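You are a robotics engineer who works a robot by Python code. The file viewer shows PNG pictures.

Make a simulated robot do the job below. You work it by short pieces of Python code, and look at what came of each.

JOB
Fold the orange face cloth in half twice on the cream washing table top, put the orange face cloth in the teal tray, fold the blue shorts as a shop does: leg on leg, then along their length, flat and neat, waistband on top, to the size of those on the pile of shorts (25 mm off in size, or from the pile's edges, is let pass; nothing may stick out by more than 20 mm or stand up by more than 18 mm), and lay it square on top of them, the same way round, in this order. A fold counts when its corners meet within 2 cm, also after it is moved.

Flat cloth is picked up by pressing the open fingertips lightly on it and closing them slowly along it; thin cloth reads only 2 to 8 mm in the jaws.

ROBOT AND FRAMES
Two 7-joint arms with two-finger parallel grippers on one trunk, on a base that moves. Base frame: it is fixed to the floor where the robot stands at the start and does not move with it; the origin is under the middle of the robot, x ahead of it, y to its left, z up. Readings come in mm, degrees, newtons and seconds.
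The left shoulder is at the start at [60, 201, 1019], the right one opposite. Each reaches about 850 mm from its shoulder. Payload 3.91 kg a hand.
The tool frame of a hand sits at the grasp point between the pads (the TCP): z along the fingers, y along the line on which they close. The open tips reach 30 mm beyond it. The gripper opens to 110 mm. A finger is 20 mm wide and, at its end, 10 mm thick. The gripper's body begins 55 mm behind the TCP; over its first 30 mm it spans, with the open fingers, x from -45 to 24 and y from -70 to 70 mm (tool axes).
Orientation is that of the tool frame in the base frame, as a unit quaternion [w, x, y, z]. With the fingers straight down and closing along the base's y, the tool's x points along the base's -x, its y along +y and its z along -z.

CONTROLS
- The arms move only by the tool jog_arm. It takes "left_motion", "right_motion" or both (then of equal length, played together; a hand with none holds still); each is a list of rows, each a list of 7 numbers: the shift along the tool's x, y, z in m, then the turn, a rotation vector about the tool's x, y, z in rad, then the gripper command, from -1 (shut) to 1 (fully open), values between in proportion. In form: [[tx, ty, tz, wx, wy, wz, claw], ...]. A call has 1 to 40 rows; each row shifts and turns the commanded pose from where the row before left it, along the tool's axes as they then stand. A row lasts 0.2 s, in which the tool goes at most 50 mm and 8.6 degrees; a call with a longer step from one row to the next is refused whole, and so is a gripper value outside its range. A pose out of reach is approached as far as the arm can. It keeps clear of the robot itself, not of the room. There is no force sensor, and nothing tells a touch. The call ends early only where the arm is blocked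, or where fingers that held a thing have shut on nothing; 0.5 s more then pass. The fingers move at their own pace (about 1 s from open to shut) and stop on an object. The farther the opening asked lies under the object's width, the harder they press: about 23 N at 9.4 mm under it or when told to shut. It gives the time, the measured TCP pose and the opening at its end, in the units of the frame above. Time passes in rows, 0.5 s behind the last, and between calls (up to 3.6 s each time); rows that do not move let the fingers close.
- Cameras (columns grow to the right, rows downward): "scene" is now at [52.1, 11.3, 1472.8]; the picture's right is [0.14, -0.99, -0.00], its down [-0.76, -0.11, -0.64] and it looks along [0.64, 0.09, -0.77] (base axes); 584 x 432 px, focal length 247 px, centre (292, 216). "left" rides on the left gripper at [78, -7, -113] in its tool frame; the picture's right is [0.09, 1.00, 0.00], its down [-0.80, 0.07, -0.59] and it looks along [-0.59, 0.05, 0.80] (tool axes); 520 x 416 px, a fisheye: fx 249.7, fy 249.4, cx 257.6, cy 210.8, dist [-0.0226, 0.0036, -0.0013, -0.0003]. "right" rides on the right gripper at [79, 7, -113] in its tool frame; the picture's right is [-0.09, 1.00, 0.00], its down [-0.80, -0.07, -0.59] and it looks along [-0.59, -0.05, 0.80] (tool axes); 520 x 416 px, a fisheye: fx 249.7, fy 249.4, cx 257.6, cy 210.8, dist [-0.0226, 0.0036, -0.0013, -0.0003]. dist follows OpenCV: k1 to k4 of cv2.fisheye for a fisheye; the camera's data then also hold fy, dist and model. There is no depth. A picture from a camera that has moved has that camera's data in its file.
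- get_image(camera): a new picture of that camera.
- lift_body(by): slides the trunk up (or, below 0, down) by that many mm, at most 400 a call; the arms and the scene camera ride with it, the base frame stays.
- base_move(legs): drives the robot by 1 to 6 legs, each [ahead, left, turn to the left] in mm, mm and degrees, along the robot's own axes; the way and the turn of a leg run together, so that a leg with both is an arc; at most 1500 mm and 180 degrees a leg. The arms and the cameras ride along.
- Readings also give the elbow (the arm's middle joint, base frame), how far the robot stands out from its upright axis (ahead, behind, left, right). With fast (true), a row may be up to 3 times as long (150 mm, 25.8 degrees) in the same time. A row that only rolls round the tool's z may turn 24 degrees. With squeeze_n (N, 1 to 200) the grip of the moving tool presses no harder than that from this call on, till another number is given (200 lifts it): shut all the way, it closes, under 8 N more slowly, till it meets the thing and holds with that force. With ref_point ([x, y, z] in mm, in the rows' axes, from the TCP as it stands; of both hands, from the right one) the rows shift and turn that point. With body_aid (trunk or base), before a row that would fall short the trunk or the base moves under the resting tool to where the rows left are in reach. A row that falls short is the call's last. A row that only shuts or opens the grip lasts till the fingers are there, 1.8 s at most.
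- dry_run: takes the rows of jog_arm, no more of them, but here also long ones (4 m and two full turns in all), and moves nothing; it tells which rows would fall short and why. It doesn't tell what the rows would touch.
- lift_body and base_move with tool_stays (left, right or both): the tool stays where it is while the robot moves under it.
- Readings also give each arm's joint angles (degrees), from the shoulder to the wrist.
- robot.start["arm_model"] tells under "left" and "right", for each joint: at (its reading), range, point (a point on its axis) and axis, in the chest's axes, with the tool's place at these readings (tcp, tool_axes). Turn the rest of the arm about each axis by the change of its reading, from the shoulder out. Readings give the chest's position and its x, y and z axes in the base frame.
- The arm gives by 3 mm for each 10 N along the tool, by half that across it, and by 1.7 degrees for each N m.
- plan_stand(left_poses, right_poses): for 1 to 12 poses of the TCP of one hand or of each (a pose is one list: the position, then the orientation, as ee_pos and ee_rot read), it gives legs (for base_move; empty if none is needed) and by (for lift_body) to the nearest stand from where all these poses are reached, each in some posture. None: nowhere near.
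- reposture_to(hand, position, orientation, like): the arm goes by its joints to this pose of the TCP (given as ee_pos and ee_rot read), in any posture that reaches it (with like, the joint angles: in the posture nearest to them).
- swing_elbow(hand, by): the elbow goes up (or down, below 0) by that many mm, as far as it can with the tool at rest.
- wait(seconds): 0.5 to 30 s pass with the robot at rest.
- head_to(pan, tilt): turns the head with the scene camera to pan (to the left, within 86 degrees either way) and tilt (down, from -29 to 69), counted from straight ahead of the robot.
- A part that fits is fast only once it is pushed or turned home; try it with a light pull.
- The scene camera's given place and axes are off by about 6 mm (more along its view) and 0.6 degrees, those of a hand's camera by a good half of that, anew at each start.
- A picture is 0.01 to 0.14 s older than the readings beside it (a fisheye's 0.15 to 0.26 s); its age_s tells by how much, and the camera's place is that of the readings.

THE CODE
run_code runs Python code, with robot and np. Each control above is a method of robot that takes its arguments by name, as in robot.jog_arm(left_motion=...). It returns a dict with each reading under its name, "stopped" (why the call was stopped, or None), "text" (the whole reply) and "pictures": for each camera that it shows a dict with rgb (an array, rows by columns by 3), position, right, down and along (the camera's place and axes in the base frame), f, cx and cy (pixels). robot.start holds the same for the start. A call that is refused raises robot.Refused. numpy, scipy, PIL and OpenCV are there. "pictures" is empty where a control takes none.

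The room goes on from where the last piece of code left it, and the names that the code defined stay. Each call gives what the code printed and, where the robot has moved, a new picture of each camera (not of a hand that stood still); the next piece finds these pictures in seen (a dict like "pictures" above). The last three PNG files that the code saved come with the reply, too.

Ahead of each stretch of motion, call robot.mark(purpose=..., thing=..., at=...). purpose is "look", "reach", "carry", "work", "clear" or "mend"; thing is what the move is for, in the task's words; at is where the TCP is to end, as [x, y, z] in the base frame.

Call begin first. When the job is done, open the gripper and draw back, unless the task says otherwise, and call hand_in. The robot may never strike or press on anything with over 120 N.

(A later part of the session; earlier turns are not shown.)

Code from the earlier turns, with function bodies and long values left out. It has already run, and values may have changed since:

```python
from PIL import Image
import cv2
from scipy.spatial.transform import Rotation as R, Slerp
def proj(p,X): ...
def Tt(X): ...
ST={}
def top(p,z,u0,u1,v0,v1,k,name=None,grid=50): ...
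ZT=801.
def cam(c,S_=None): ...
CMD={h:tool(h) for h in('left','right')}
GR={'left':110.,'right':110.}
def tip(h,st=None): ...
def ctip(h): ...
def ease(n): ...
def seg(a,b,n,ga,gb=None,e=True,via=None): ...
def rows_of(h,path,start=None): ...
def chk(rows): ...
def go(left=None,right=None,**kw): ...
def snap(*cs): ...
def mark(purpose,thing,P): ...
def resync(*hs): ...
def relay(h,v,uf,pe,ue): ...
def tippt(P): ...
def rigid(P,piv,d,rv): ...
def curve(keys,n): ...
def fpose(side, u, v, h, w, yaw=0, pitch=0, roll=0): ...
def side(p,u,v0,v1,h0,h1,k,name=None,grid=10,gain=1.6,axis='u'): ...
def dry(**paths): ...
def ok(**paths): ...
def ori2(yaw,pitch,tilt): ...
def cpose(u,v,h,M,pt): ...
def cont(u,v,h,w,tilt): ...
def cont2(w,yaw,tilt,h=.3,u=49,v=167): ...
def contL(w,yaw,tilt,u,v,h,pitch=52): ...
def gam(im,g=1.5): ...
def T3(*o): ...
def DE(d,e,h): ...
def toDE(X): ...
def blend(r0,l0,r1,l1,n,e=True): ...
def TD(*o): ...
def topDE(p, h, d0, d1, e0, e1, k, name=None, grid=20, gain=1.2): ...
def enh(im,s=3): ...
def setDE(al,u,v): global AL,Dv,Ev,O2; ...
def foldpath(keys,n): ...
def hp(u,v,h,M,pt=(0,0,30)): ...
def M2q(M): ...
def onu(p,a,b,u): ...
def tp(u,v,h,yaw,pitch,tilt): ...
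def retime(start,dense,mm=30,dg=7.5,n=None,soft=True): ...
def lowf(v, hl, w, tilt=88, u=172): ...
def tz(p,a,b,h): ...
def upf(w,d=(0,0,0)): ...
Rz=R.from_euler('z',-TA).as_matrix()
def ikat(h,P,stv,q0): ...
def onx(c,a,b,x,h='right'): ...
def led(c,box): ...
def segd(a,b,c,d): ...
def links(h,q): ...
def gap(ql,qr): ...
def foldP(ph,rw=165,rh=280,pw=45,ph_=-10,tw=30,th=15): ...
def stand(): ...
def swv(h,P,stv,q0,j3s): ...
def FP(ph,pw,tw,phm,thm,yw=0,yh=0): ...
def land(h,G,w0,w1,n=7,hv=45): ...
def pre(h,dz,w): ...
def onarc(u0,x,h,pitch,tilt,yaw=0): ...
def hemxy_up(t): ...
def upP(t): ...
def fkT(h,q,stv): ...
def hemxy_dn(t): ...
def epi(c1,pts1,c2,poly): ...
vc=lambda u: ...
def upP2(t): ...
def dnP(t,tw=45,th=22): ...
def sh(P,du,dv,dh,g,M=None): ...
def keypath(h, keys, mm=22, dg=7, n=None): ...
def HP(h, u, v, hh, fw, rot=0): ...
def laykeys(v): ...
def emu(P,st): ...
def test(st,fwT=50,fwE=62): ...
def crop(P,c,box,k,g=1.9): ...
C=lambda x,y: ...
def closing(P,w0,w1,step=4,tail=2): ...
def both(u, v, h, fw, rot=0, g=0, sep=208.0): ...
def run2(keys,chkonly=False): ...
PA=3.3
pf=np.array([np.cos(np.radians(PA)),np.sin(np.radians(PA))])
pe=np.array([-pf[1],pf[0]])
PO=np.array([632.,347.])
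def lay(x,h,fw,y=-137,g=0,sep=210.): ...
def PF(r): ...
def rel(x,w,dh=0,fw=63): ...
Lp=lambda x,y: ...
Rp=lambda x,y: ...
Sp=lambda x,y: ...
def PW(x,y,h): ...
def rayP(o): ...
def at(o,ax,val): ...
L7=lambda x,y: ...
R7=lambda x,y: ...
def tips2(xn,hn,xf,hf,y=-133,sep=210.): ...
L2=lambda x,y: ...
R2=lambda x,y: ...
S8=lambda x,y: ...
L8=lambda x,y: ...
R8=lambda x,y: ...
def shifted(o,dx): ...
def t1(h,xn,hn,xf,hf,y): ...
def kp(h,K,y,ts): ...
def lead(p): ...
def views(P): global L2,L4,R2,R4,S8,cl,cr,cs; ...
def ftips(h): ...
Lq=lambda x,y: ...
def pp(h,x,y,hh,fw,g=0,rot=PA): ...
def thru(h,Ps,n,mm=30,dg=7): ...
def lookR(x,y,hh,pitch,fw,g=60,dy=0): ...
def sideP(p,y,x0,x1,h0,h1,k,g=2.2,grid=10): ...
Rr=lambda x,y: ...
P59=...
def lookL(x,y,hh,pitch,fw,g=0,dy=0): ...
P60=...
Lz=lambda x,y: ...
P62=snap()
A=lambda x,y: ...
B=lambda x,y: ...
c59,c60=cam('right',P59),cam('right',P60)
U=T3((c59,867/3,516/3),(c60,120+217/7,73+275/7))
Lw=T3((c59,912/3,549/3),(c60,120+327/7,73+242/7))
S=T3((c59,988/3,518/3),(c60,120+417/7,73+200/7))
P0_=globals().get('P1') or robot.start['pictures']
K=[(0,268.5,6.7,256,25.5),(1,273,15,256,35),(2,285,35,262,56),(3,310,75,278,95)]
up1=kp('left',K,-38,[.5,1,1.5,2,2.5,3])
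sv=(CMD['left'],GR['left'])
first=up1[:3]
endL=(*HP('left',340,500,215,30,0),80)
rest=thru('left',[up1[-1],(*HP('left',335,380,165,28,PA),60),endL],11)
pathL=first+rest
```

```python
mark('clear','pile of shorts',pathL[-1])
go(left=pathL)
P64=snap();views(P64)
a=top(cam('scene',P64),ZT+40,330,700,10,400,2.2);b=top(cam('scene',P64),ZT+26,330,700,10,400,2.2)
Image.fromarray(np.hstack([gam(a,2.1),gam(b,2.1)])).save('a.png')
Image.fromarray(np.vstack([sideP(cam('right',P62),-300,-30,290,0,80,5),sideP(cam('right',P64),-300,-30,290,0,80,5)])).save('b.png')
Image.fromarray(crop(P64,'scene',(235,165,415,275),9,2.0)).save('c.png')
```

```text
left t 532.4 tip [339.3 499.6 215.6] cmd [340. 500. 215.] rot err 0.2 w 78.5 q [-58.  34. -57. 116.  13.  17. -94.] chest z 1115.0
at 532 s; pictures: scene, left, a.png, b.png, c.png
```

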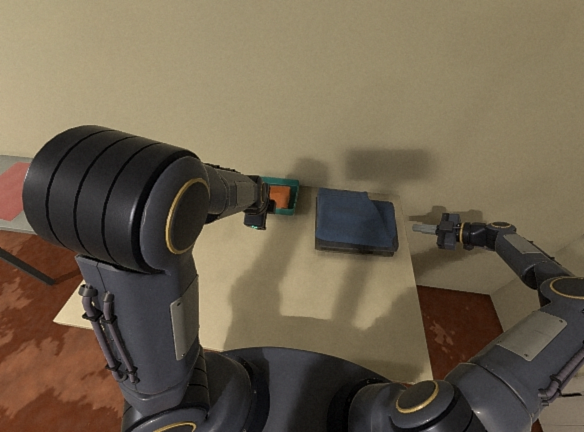

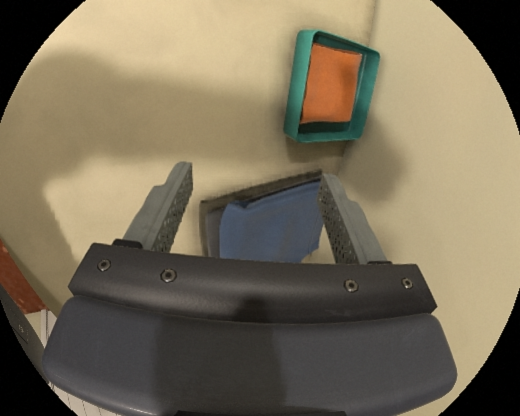

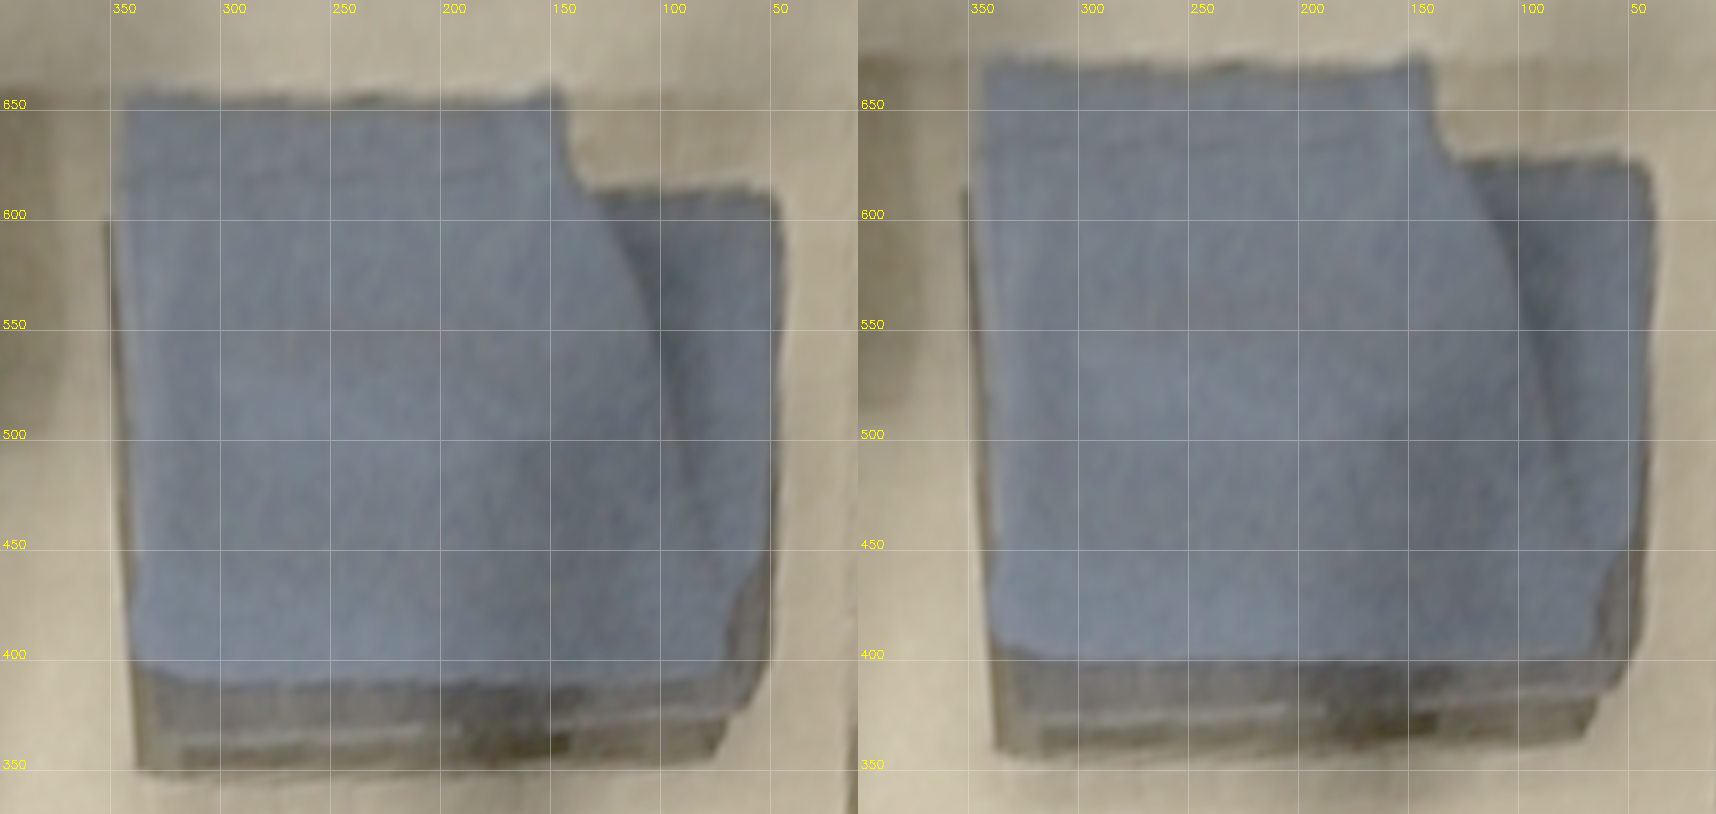

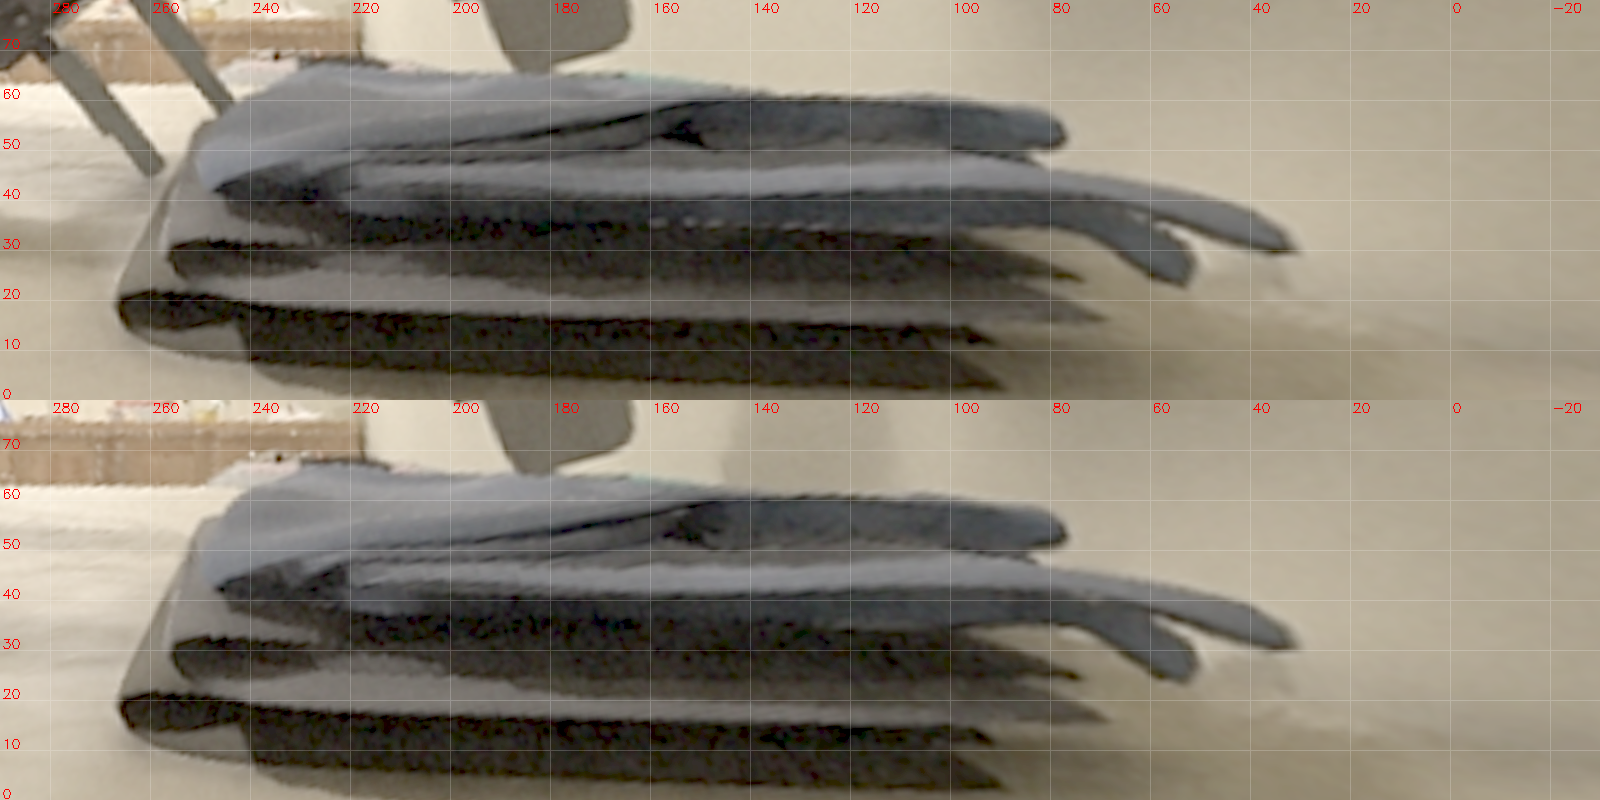

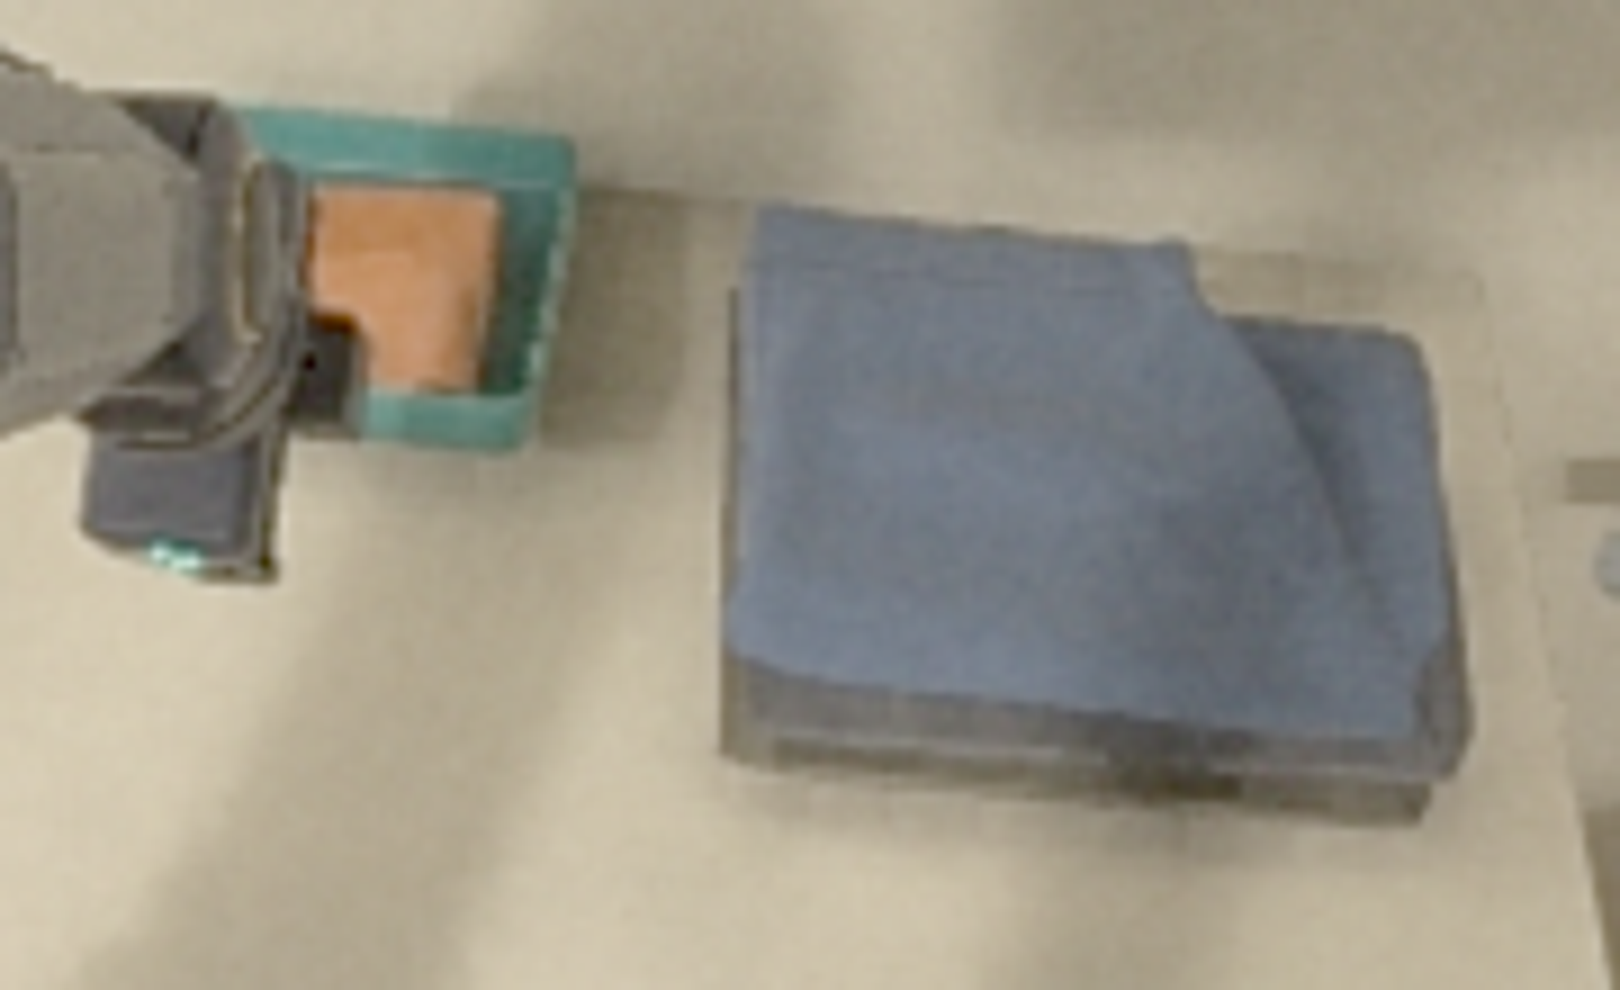

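```python
ims=[];org={}
for n in (55,57,58,59,60,62,63,64):
    P=globals()['P%d'%n];c=cam('left',P)
    uv=proj(c,PW(-5,0,30)[None])[0]
    x,y=int(uv[0]),int(uv[1]);print(n,uv,PF(Tt(np.array(P['left']['position']))-[0,0,ZT])[0]);org[n]=(x-30,y-30)
    ims.append(crop(P,'left',(x-30,y-30,x+30,y+30),8,2.3))
Image.fromarray(np.vstack([np.hstack(ims[:4]),np.hstack(ims[4:])])).save('a.png')
Image.fromarray(sideP(cam('left',P60),0,-50,290,0,80,5)).save('b.png')
Image.fromarray(crop(P64,'left',(180,20,400,270),6,2.0)).save('c.png')
```

```text
55 [239.5 155.7] [105.0, 66.0, 134.0]
57 [314.5 137.4] [163.0, 65.0, 148.0]
58 [385.7 141.1] [220.0, 66.0, 166.0]
59 [450.8 166.6] [267.0, 72.0, 177.0]
60 [385.2 107.7] [253.0, 199.0, 78.0]
62 [419.7 117.2] [356.0, 41.0, 127.0]
63 [366.3  95.9] [386.0, 40.0, 92.0]
64 [329.9 177.6] [357.0, 252.0, 336.0]
at 532 s; pictures: a.png, b.png, c.png
```

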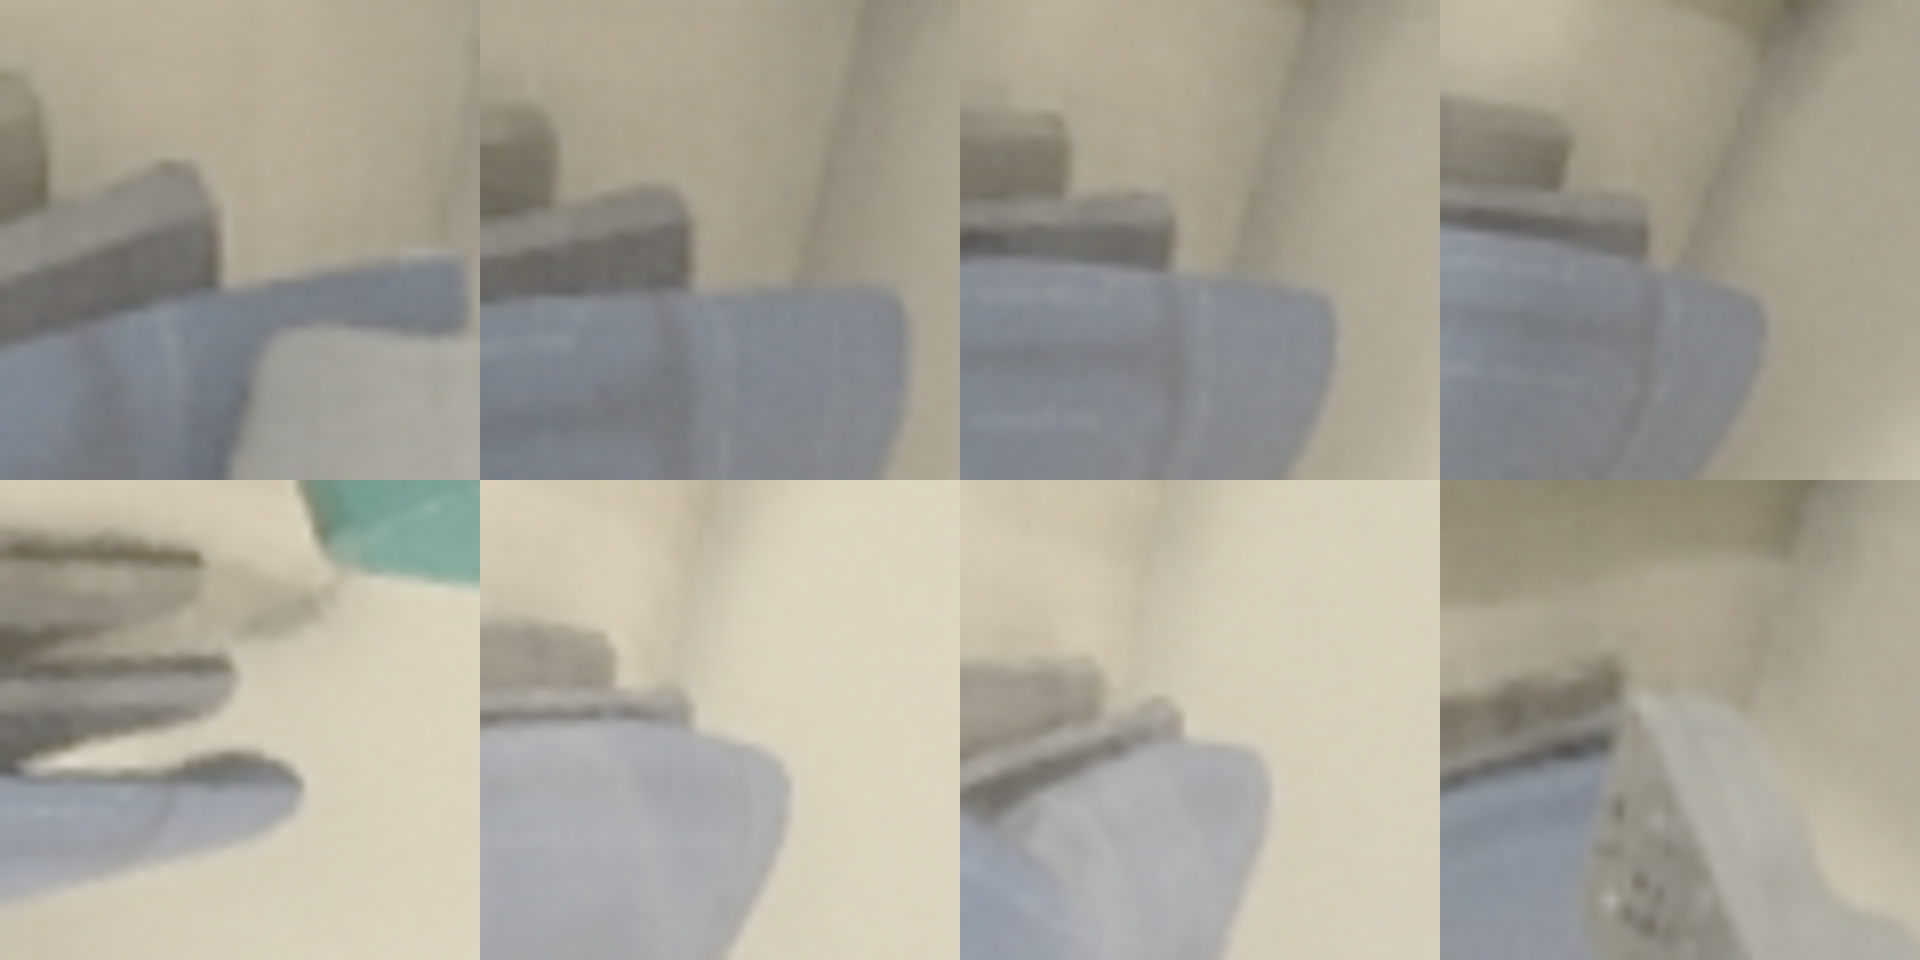

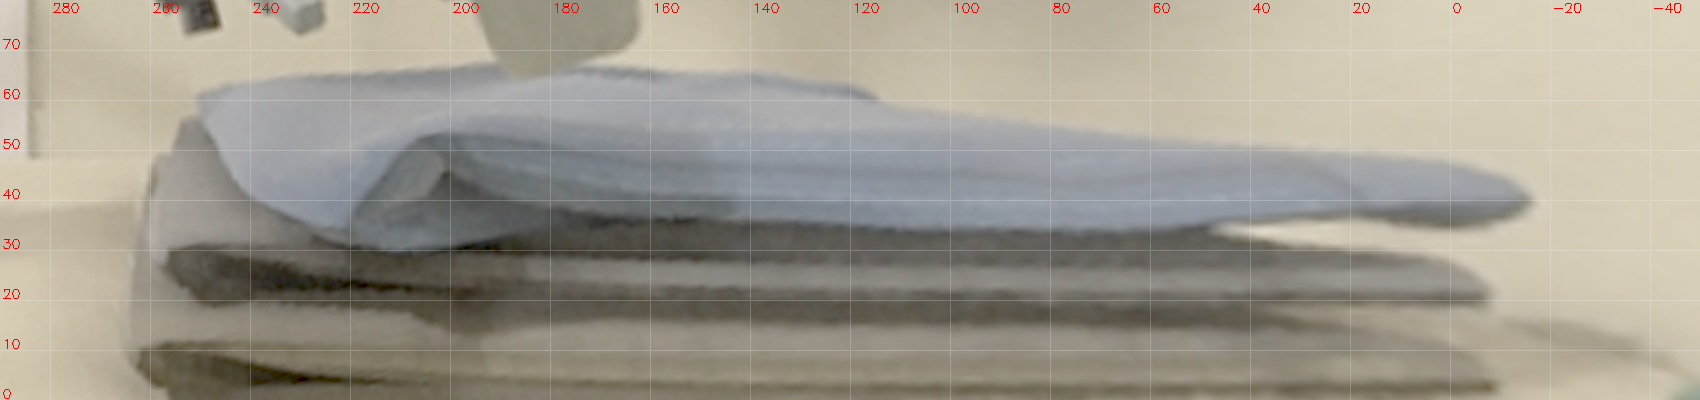

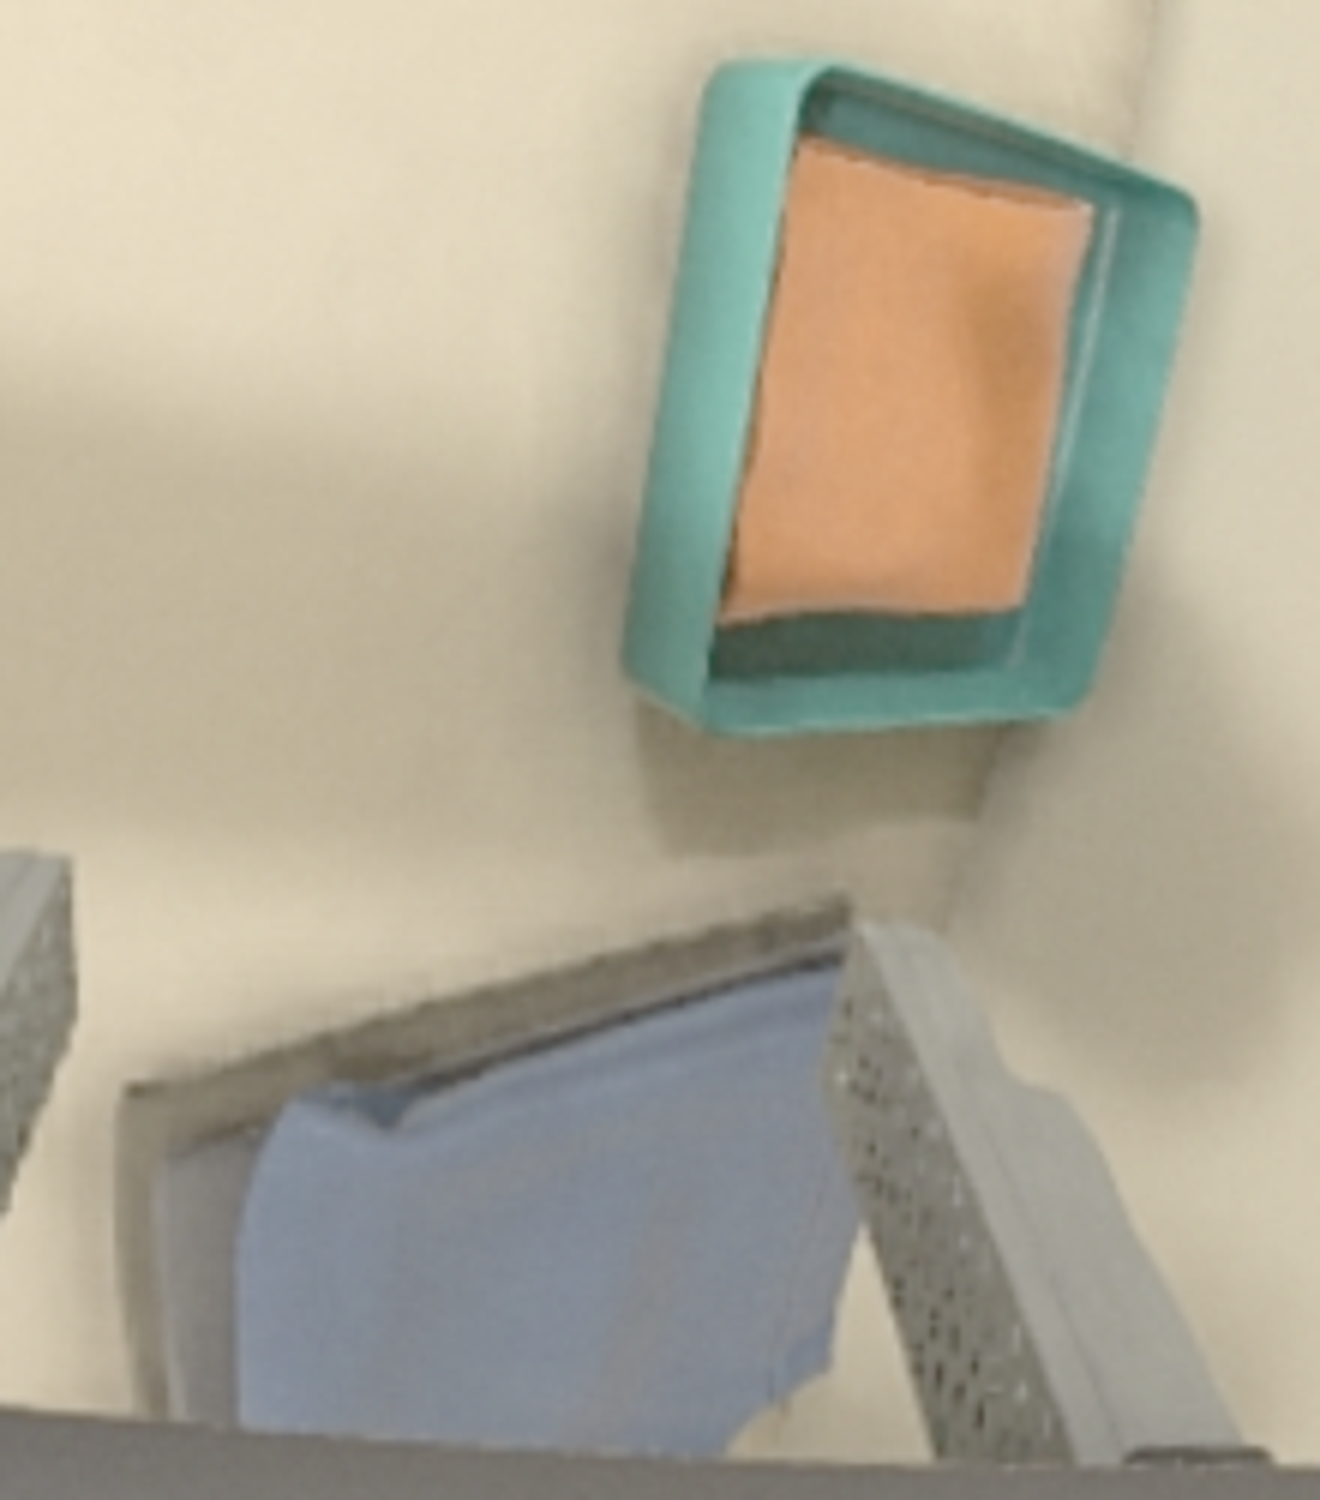

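```python
def O(n,x,y):
    i=(55,57,58,59,60,62,63,64).index(n);return (cam('left',globals()['P%d'%n]),org[n][0]+(x-480*(i%4))/8,org[n][1]+(y-480*(i//4))/8)
w=T3(O(57,900,298),O(58,1330,303),O(59,1762,310),O(60,302,790),O(62,785,768))
s=T3(O(57,678,197),O(58,1168,203),O(59,1643,205),O(60,236,672),O(62,690,697))
l=T3(O(57,548,115),O(58,1062,120),O(59,1568,125),O(60,203,562),O(62,610,638))
print('waist',PF(w));print('top',PF(s));print('low',PF(l))
print(at(O(55,465,258),2,w[0][2]),at(O(55,195,168),2,s[0][2]))
print('after nudge',at(O(63,1265,760),2,w[0][2]),at(O(63,1175,705),2,s[0][2]),'before',at(O(62,785,768),2,w[0][2]),at(O(62,690,697),2,s[0][2]))
```

```text
waist ([-24.0, -5.0, 39.0], [1.2, 1.1, 1.7, 0.7, 0.6])
top ([-6.0, 1.0, 22.0], [0.8, 0.6, 1.8, 0.1, 0.5])
low ([-2.0, 6.0, 6.0], [1.1, 0.4, 1.2, 0.6, 0.6])
[-20.0, -2.0, 39.0] [-8.0, 3.0, 22.0]
after nudge [-35.0, -5.0, 39.0] [-19.0, 1.0, 22.0] before [-21.0, -5.0, 39.0] [-8.0, 1.0, 22.0]
at 532 s; pictures: none, as the robot has not moved
```

```python
for n in range(28,65):
    P=globals().get('P%d'%n)
    if P and 'scene' in P:
        c=P['scene'];print(n,np.round(Tt(np.array(c['position']))-[0,0,ZT]),np.round(c['along'],2))
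```

```text
28 [-176.  841.  767.] [ 0.6 -0.1 -0.8]
29 [-176.  839.  768.] [ 0.6 -0.1 -0.8]
30 [-176.  607.  768.] [ 0.6 -0.1 -0.8]
31 [-175.  606.  768.] [ 0.6 -0.1 -0.8]
32 [-175.  604.  768.] [ 0.6 -0.1 -0.8]
33 [-175.  604.  768.] [ 0.6 -0.1 -0.8]
34 [-175.  605.  767.] [ 0.6 -0.1 -0.8]
35 [-175.  605.  768.] [ 0.6 -0.1 -0.8]
36 [-175.  605.  768.] [ 0.6 -0.1 -0.8]
37 [-175.  605.  768.] [ 0.6 -0.1 -0.8]
38 [-175.  606.  768.] [ 0.6 -0.1 -0.8]
39 [-175.  606.  768.] [ 0.6 -0.1 -0.8]
40 [-175.  606.  768.] [ 0.6 -0.1 -0.8]
41 [-176.  605.  767.] [ 0.6 -0.1 -0.8]
42 [-175.  606.  768.] [ 0.6 -0.1 -0.8]
43 [-176.  606.  768.] [ 0.6 -0.1 -0.8]
44 [-115.  358.  768.] [ 0.6 -0.1 -0.8]
45 [-113.  357.  768.] [ 0.6 -0.1 -0.8]
46 [-114.  357.  768.] [ 0.6 -0.1 -0.8]
47 [-115.  356.  768.] [ 0.6 -0.1 -0.8]
48 [-115.  356.  768.] [ 0.6 -0.1 -0.8]
49 [-115.  356.  768.] [ 0.6 -0.1 -0.8]
50 [-117.  357.  768.] [ 0.6 -0.1 -0.8]
51 [-119.  357.  768.] [ 0.6 -0.1 -0.8]
52 [-116.  357.  768.] [ 0.6 -0.1 -0.8]
53 [-115.  357.  768.] [ 0.6 -0.1 -0.8]
54 [-114.  357.  768.] [ 0.6 -0.1 -0.8]
55 [-116.  357.  768.] [ 0.6 -0.1 -0.8]
56 [-114.  356.  767.] [ 0.6 -0.1 -0.8]
57 [-115.  357.  768.] [ 0.6 -0.1 -0.8]
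58 [-115.  357.  769.] [ 0.6 -0.1 -0.8]
59 [-114.  357.  768.] [ 0.6 -0.1 -0.8]
60 [-115.  357.  768.] [ 0.6 -0.1 -0.8]
61 [-117.  355.  768.] [ 0.6 -0.1 -0.8]
62 [-117.  355.  768.] [ 0.6 -0.1 -0.8]
63 [-116.  355.  769.] [ 0.6 -0.1 -0.8]
64 [-115.  356.  768.] [ 0.6 -0.1 -0.8]
at 532 s; pictures: none, as the robot has not moved
```

```python
def ptop(c,h,k=1.9):
    xs=-50+(np.arange(int(350*k))+.5)/k;ys=30-(np.arange(int(370*k))+.5)/k
    X,Y=np.meshgrid(xs,ys,indexing='ij');O_=PW(0,0,h);ex=PW(1,0,h)-O_;ey=PW(0,1,h)-O_
    uv=proj(c,O_+X[...,None]*ex+Y[...,None]*ey).astype('float32')-.5
    im=gam(cv2.remap(np.ascontiguousarray(c['rgb']).astype('uint8'),uv[...,0],uv[...,1],cv2.INTER_CUBIC),2.2);ov=im.copy()
    for x in (-20,0,20,240,260,280): r=int((x+50)*k);cv2.line(ov,(0,r),(2000,r),(255,255,255),1);cv2.putText(ov,str(x),(2,r-2),0,.4,(255,0,0),1)
    for y in (0,-300): r=int((30-y)*k);cv2.line(ov,(r,0),(r,2000),(255,255,255),1)
    return cv2.addWeighted(im,.65,ov,.35,0)
ims=[ptop(cam('scene',globals()['P%d'%n]),26) for n in (43,44,45,62,64)]+[ptop(cam('scene',P64),44)]
Image.fromarray(np.vstack([np.hstack(ims[:3]),np.hstack(ims[3:])])).save('a.png')
```

```text
at 532 s; pictures: none, as the robot has not moved
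```

View a.png

```text
The path a.png is not an absolute path, it should start with `/`. Maybe you meant /a.png?
```

```python
import os
im=Image.fromarray(np.vstack([np.hstack(ims[:3]),np.hstack(ims[3:])]));print(im.size,os.getcwd())
im.resize((1800,int(im.height*1800/im.width)),Image.LANCZOS).save('d.png')
```

```text
(2109, 1330) /workdir/runs/start0
at 532 s; pictures: d.png
```

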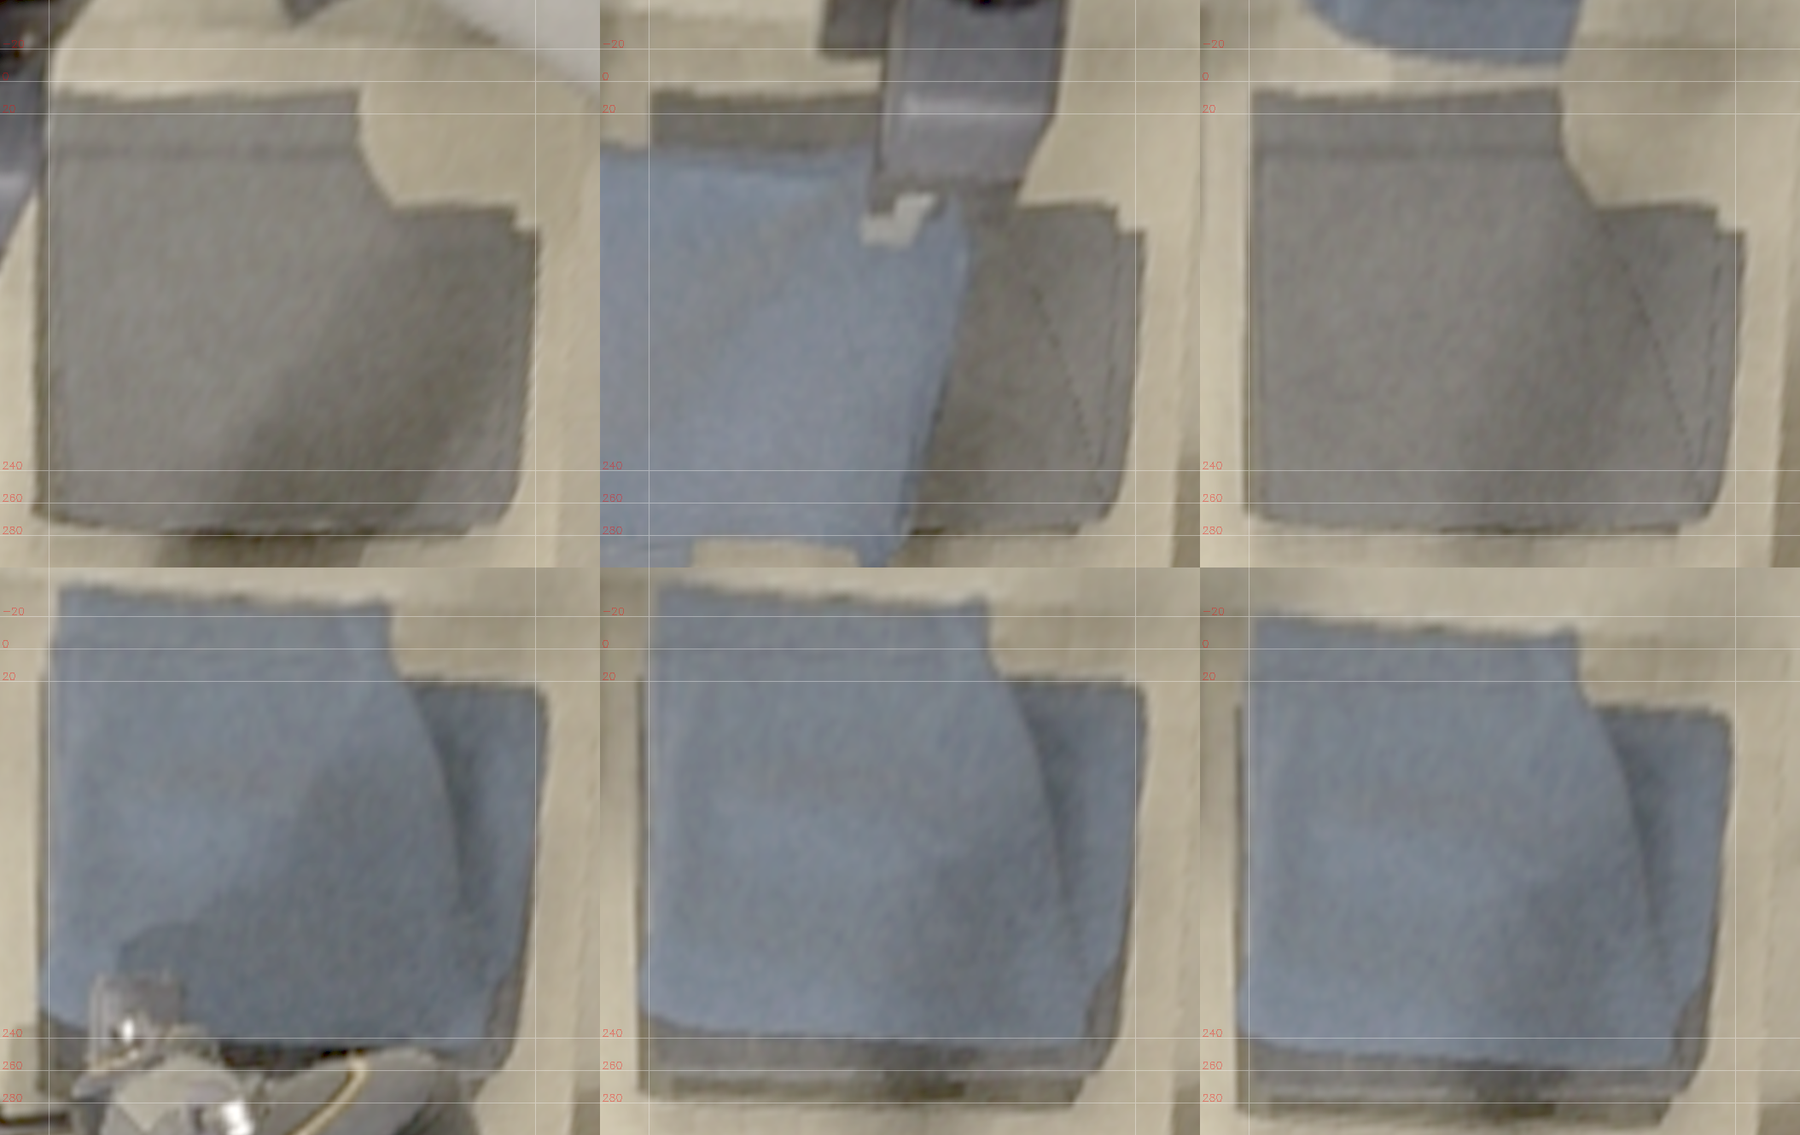

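```python
def dp(x,y,hh,pitch,g=108,yaw=0):
    c=PO-x*pf+y*pe;return (*tp(c[0],c[1],hh,yaw+PA,pitch,0),g)
stv=stand();print(stv)
for yaw in (0,180):
  for pitch in (-20,-10,0,10,20):
    P_=dp(215,-120,42,pitch,yaw=yaw)
    print(yaw,pitch,np.round(Rz@P_[1][:,2],2) if 'Rz' in globals() else None,np.round(Rz@P_[1][:,0],2),round(np.degrees(R.from_matrix(CMD['left'][1].T@P_[1]).magnitude())),ikat('left',P_,stv,np.array(ST['left_joint angles'],float)))
print(ST["left joints allow a turn about the tool's z of"])
```

```text
[-169.8  348.5 1115.    -0.2]
0 -20 [-0.3 -0.  -0.9] [-0.9 -0.1  0.3] 103 (array([-26.2, 102. , -37.9,   3. ,  30.4,  97.3,  31.5]), np.float64(41.59505526779522))
0 -10 [-0.2 -0.  -1. ] [-1.  -0.1  0.2] 100 (array([-28.1, 102.1, -40.6,   3. ,  28.5,  92.1,  32.6]), np.float64(13.267612186548195))
0 0 [ 0.  0. -1.] [-1.  -0.1  0. ] 97 (array([-38.8,  94.7, -45.7,  27.2,  31. ,  74.4,  28.1]), np.float64(0.16148853469099309))
0 10 [ 0.2  0.  -1. ] [-1.  -0.1 -0.2] 95 (array([-48.5,  91.3, -50.4,  45.5,  34.8,  58. ,  24.9]), np.float64(0.08429097556476443))
0 20 [ 0.3  0.  -0.9] [-0.9 -0.1 -0.3] 93 (array([-56.4,  91.3, -54.3,  57.7,  38.8,  44.3,  23.5]), np.float64(0.06735891274161272))
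180 -20 [ 0.3  0.  -0.9] [0.9 0.1 0.3] 87 (array([ -45.8,   82.2,  -26.5,   57.6,   -4. ,   39.7, -134.8]), np.float64(0.043673456378723746))
180 -10 [ 0.2  0.  -1. ] [1.  0.1 0.2] 89 (array([ -39.9,   84.8,  -22.8,   45.5,    0.4,   54.5, -141.7]), np.float64(0.06575282858455954))
180 0 [ 0.  0. -1.] [1.  0.1 0. ] 91 (array([ -34.7,   91.9,  -24.4,   27.1,    8.1,   72.6, -146.6]), np.float64(0.13073056919661957))
180 10 [-0.2 -0.  -1. ] [ 1.   0.1 -0.2] 94 (array([ -28.1,  102.1,  -37.5,    3. ,   25.4,   92. , -147.3]), np.float64(13.287879274376014))
180 20 [-0.3 -0.  -0.9] [ 0.9  0.1 -0.3] 97 (array([ -26.1,  101.9,  -34.8,    3. ,   27.3,   97.2, -148.4]), np.float64(41.615205802422196))
[140.0, -310.0]
at 532 s; pictures: none, as the robot has not moved
```

```python
PT=15
path=thru('left',[dp(225,-70,120,PT+3),dp(215,-120,62,PT)],15)
print(chk(rows_of('left',path)))
if ok(left=path):
    mark('mend','blue shorts (draw square on the pile)',dp(215,-120,44,PT))
    go(left=path)
    print(ftips('left'))
    P65=snap();views(P65)
    Image.fromarray(crop(P65,'left',(0,0,520,416),3)).save('a.png')
    Image.fromarray(sideP(cam('right',P65),-175,-30,290,0,90,5)).save('b.png')
```

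```text
(15, np.float64(34.5), np.float64(8.1))
every row is in reach
left t 536.0 tip [423.9 214.9  60.1] cmd [424.3 214.8  59.5] rot err 0.2 w 105.5 q [-58.  93. -65.  55.  52.  56.  17.] chest z 1114.8
[[215.0, -67.0, 63.0], [215.0, -173.0, 62.0]]
at 536 s; pictures: scene, left, a.png, b.png
```

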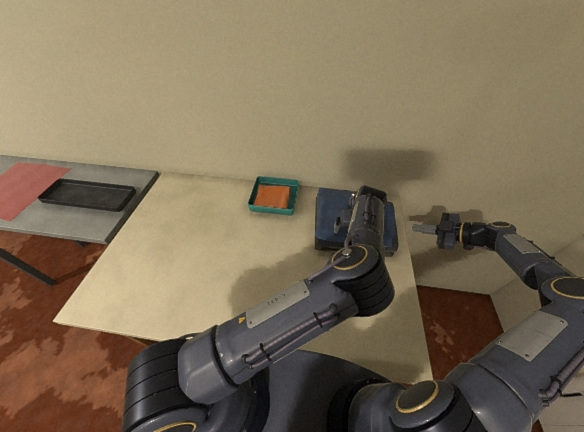

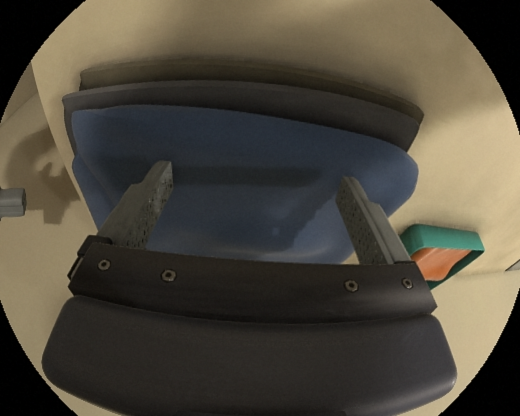

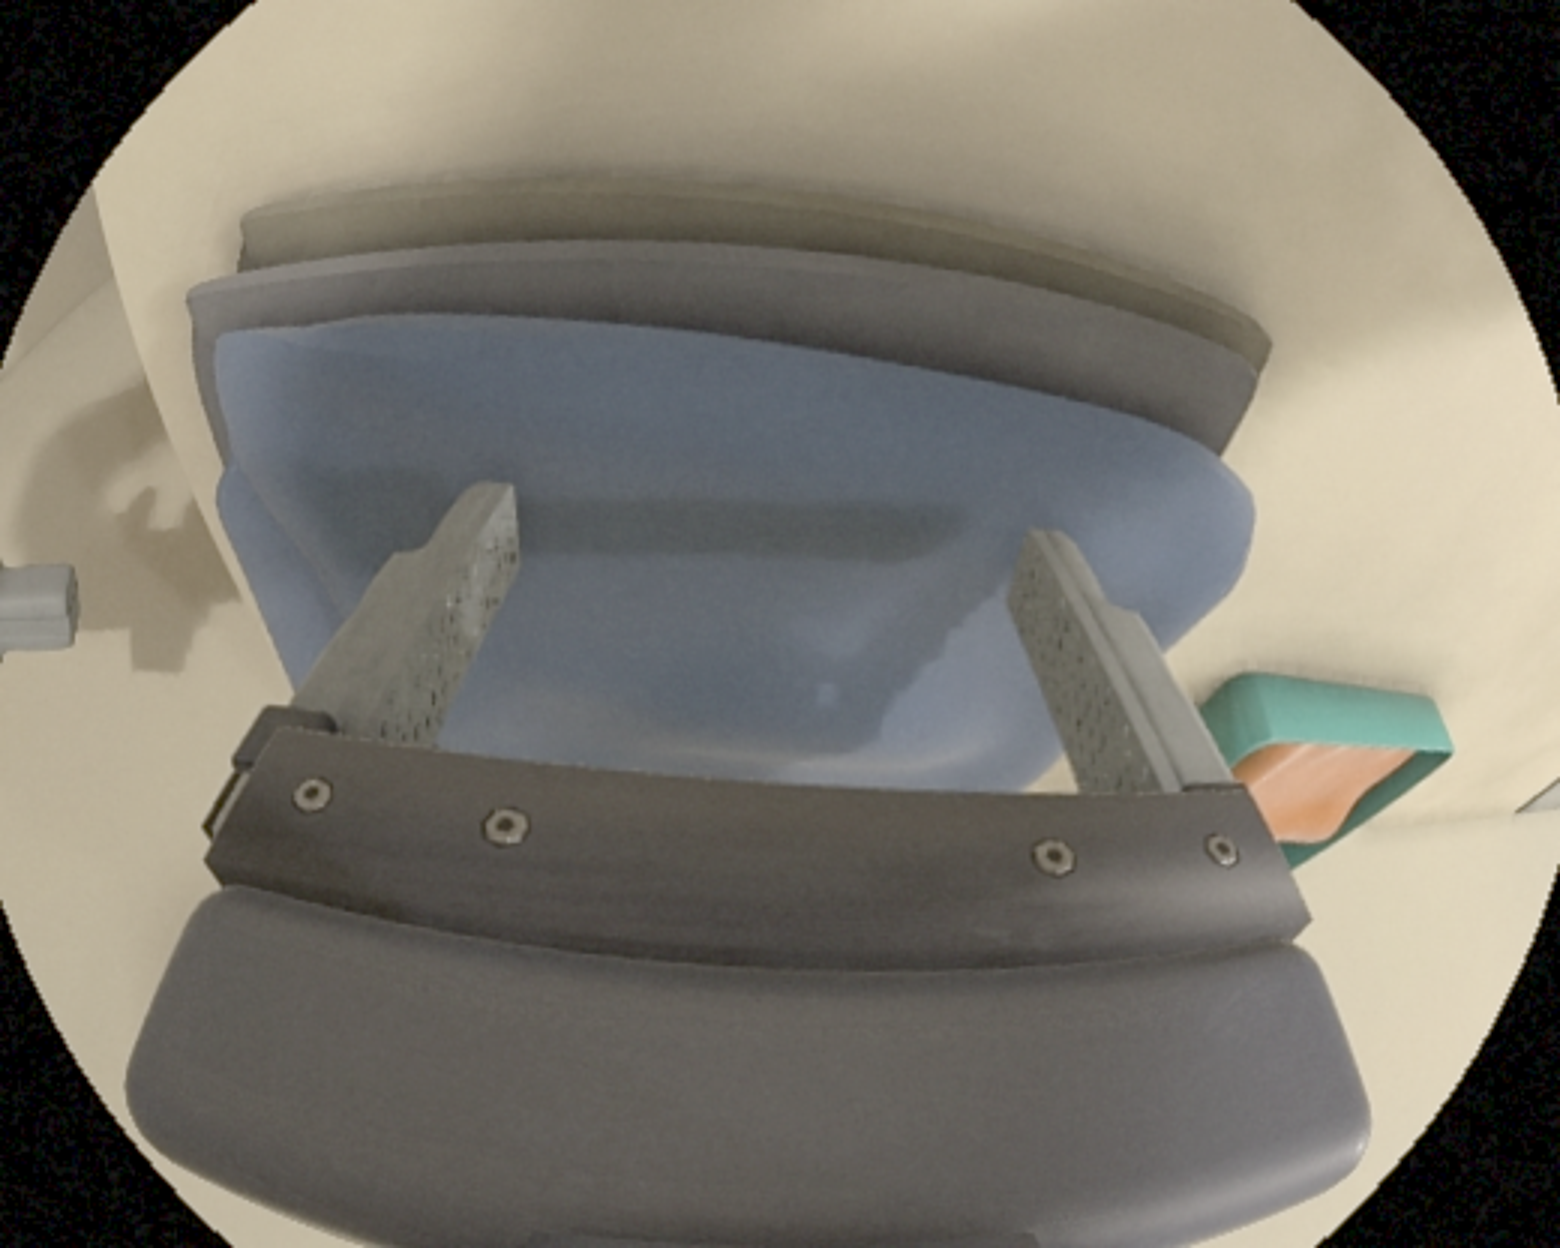

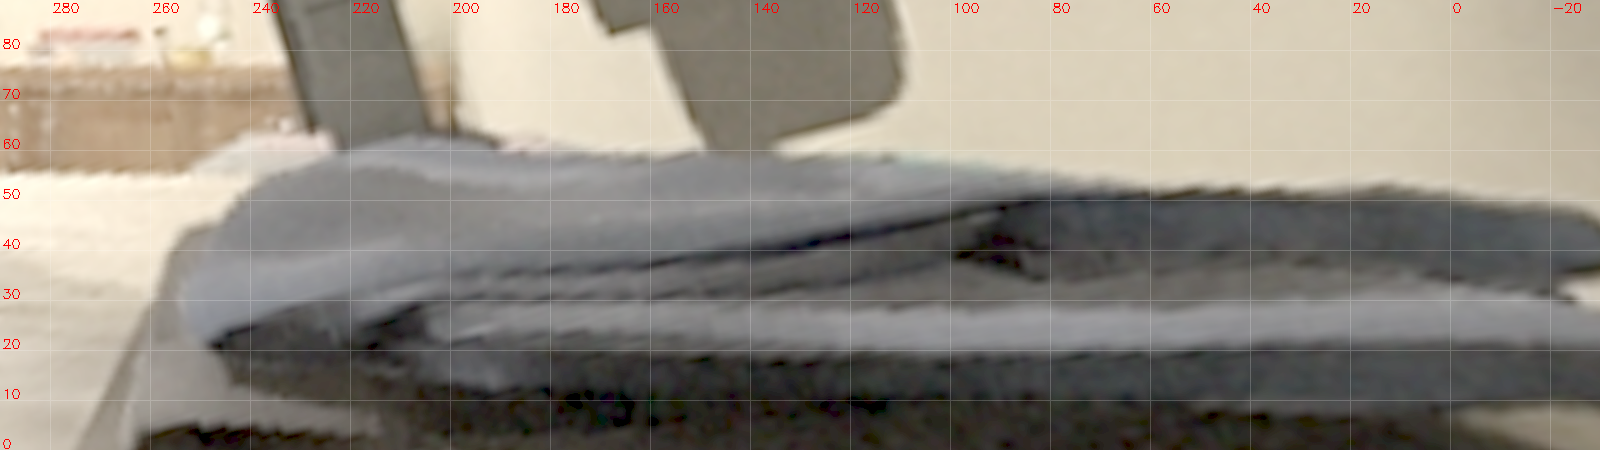

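```python
go(left=seg(CMD['left'],dp(215,-120,44,PT)[:2],4,108))
print(ftips('left'),np.array(tip('left'))-np.array(ctip('left')))
P66=snap();views(P66)
Image.fromarray(crop(P66,'left',(0,0,520,416),3)).save('a.png')
Image.fromarray(np.vstack([sideP(cam('right',P),-175,-30,290,0,90,5) for P in (P65,P66)])).save('b.png')
```

```text
left t 537.1 tip [424.5 214.4  43.2] cmd [424.3 214.8  41.5] rot err 0.1 w 105.5 q [-57.  95. -64.  55.  52.  54.  18.] chest z 1114.8
[[215.0, -68.0, 46.0], [215.0, -173.0, 46.0]] [ 0.3 -0.4  1.6]
at 537 s; pictures: scene, left, a.png, b.png
```

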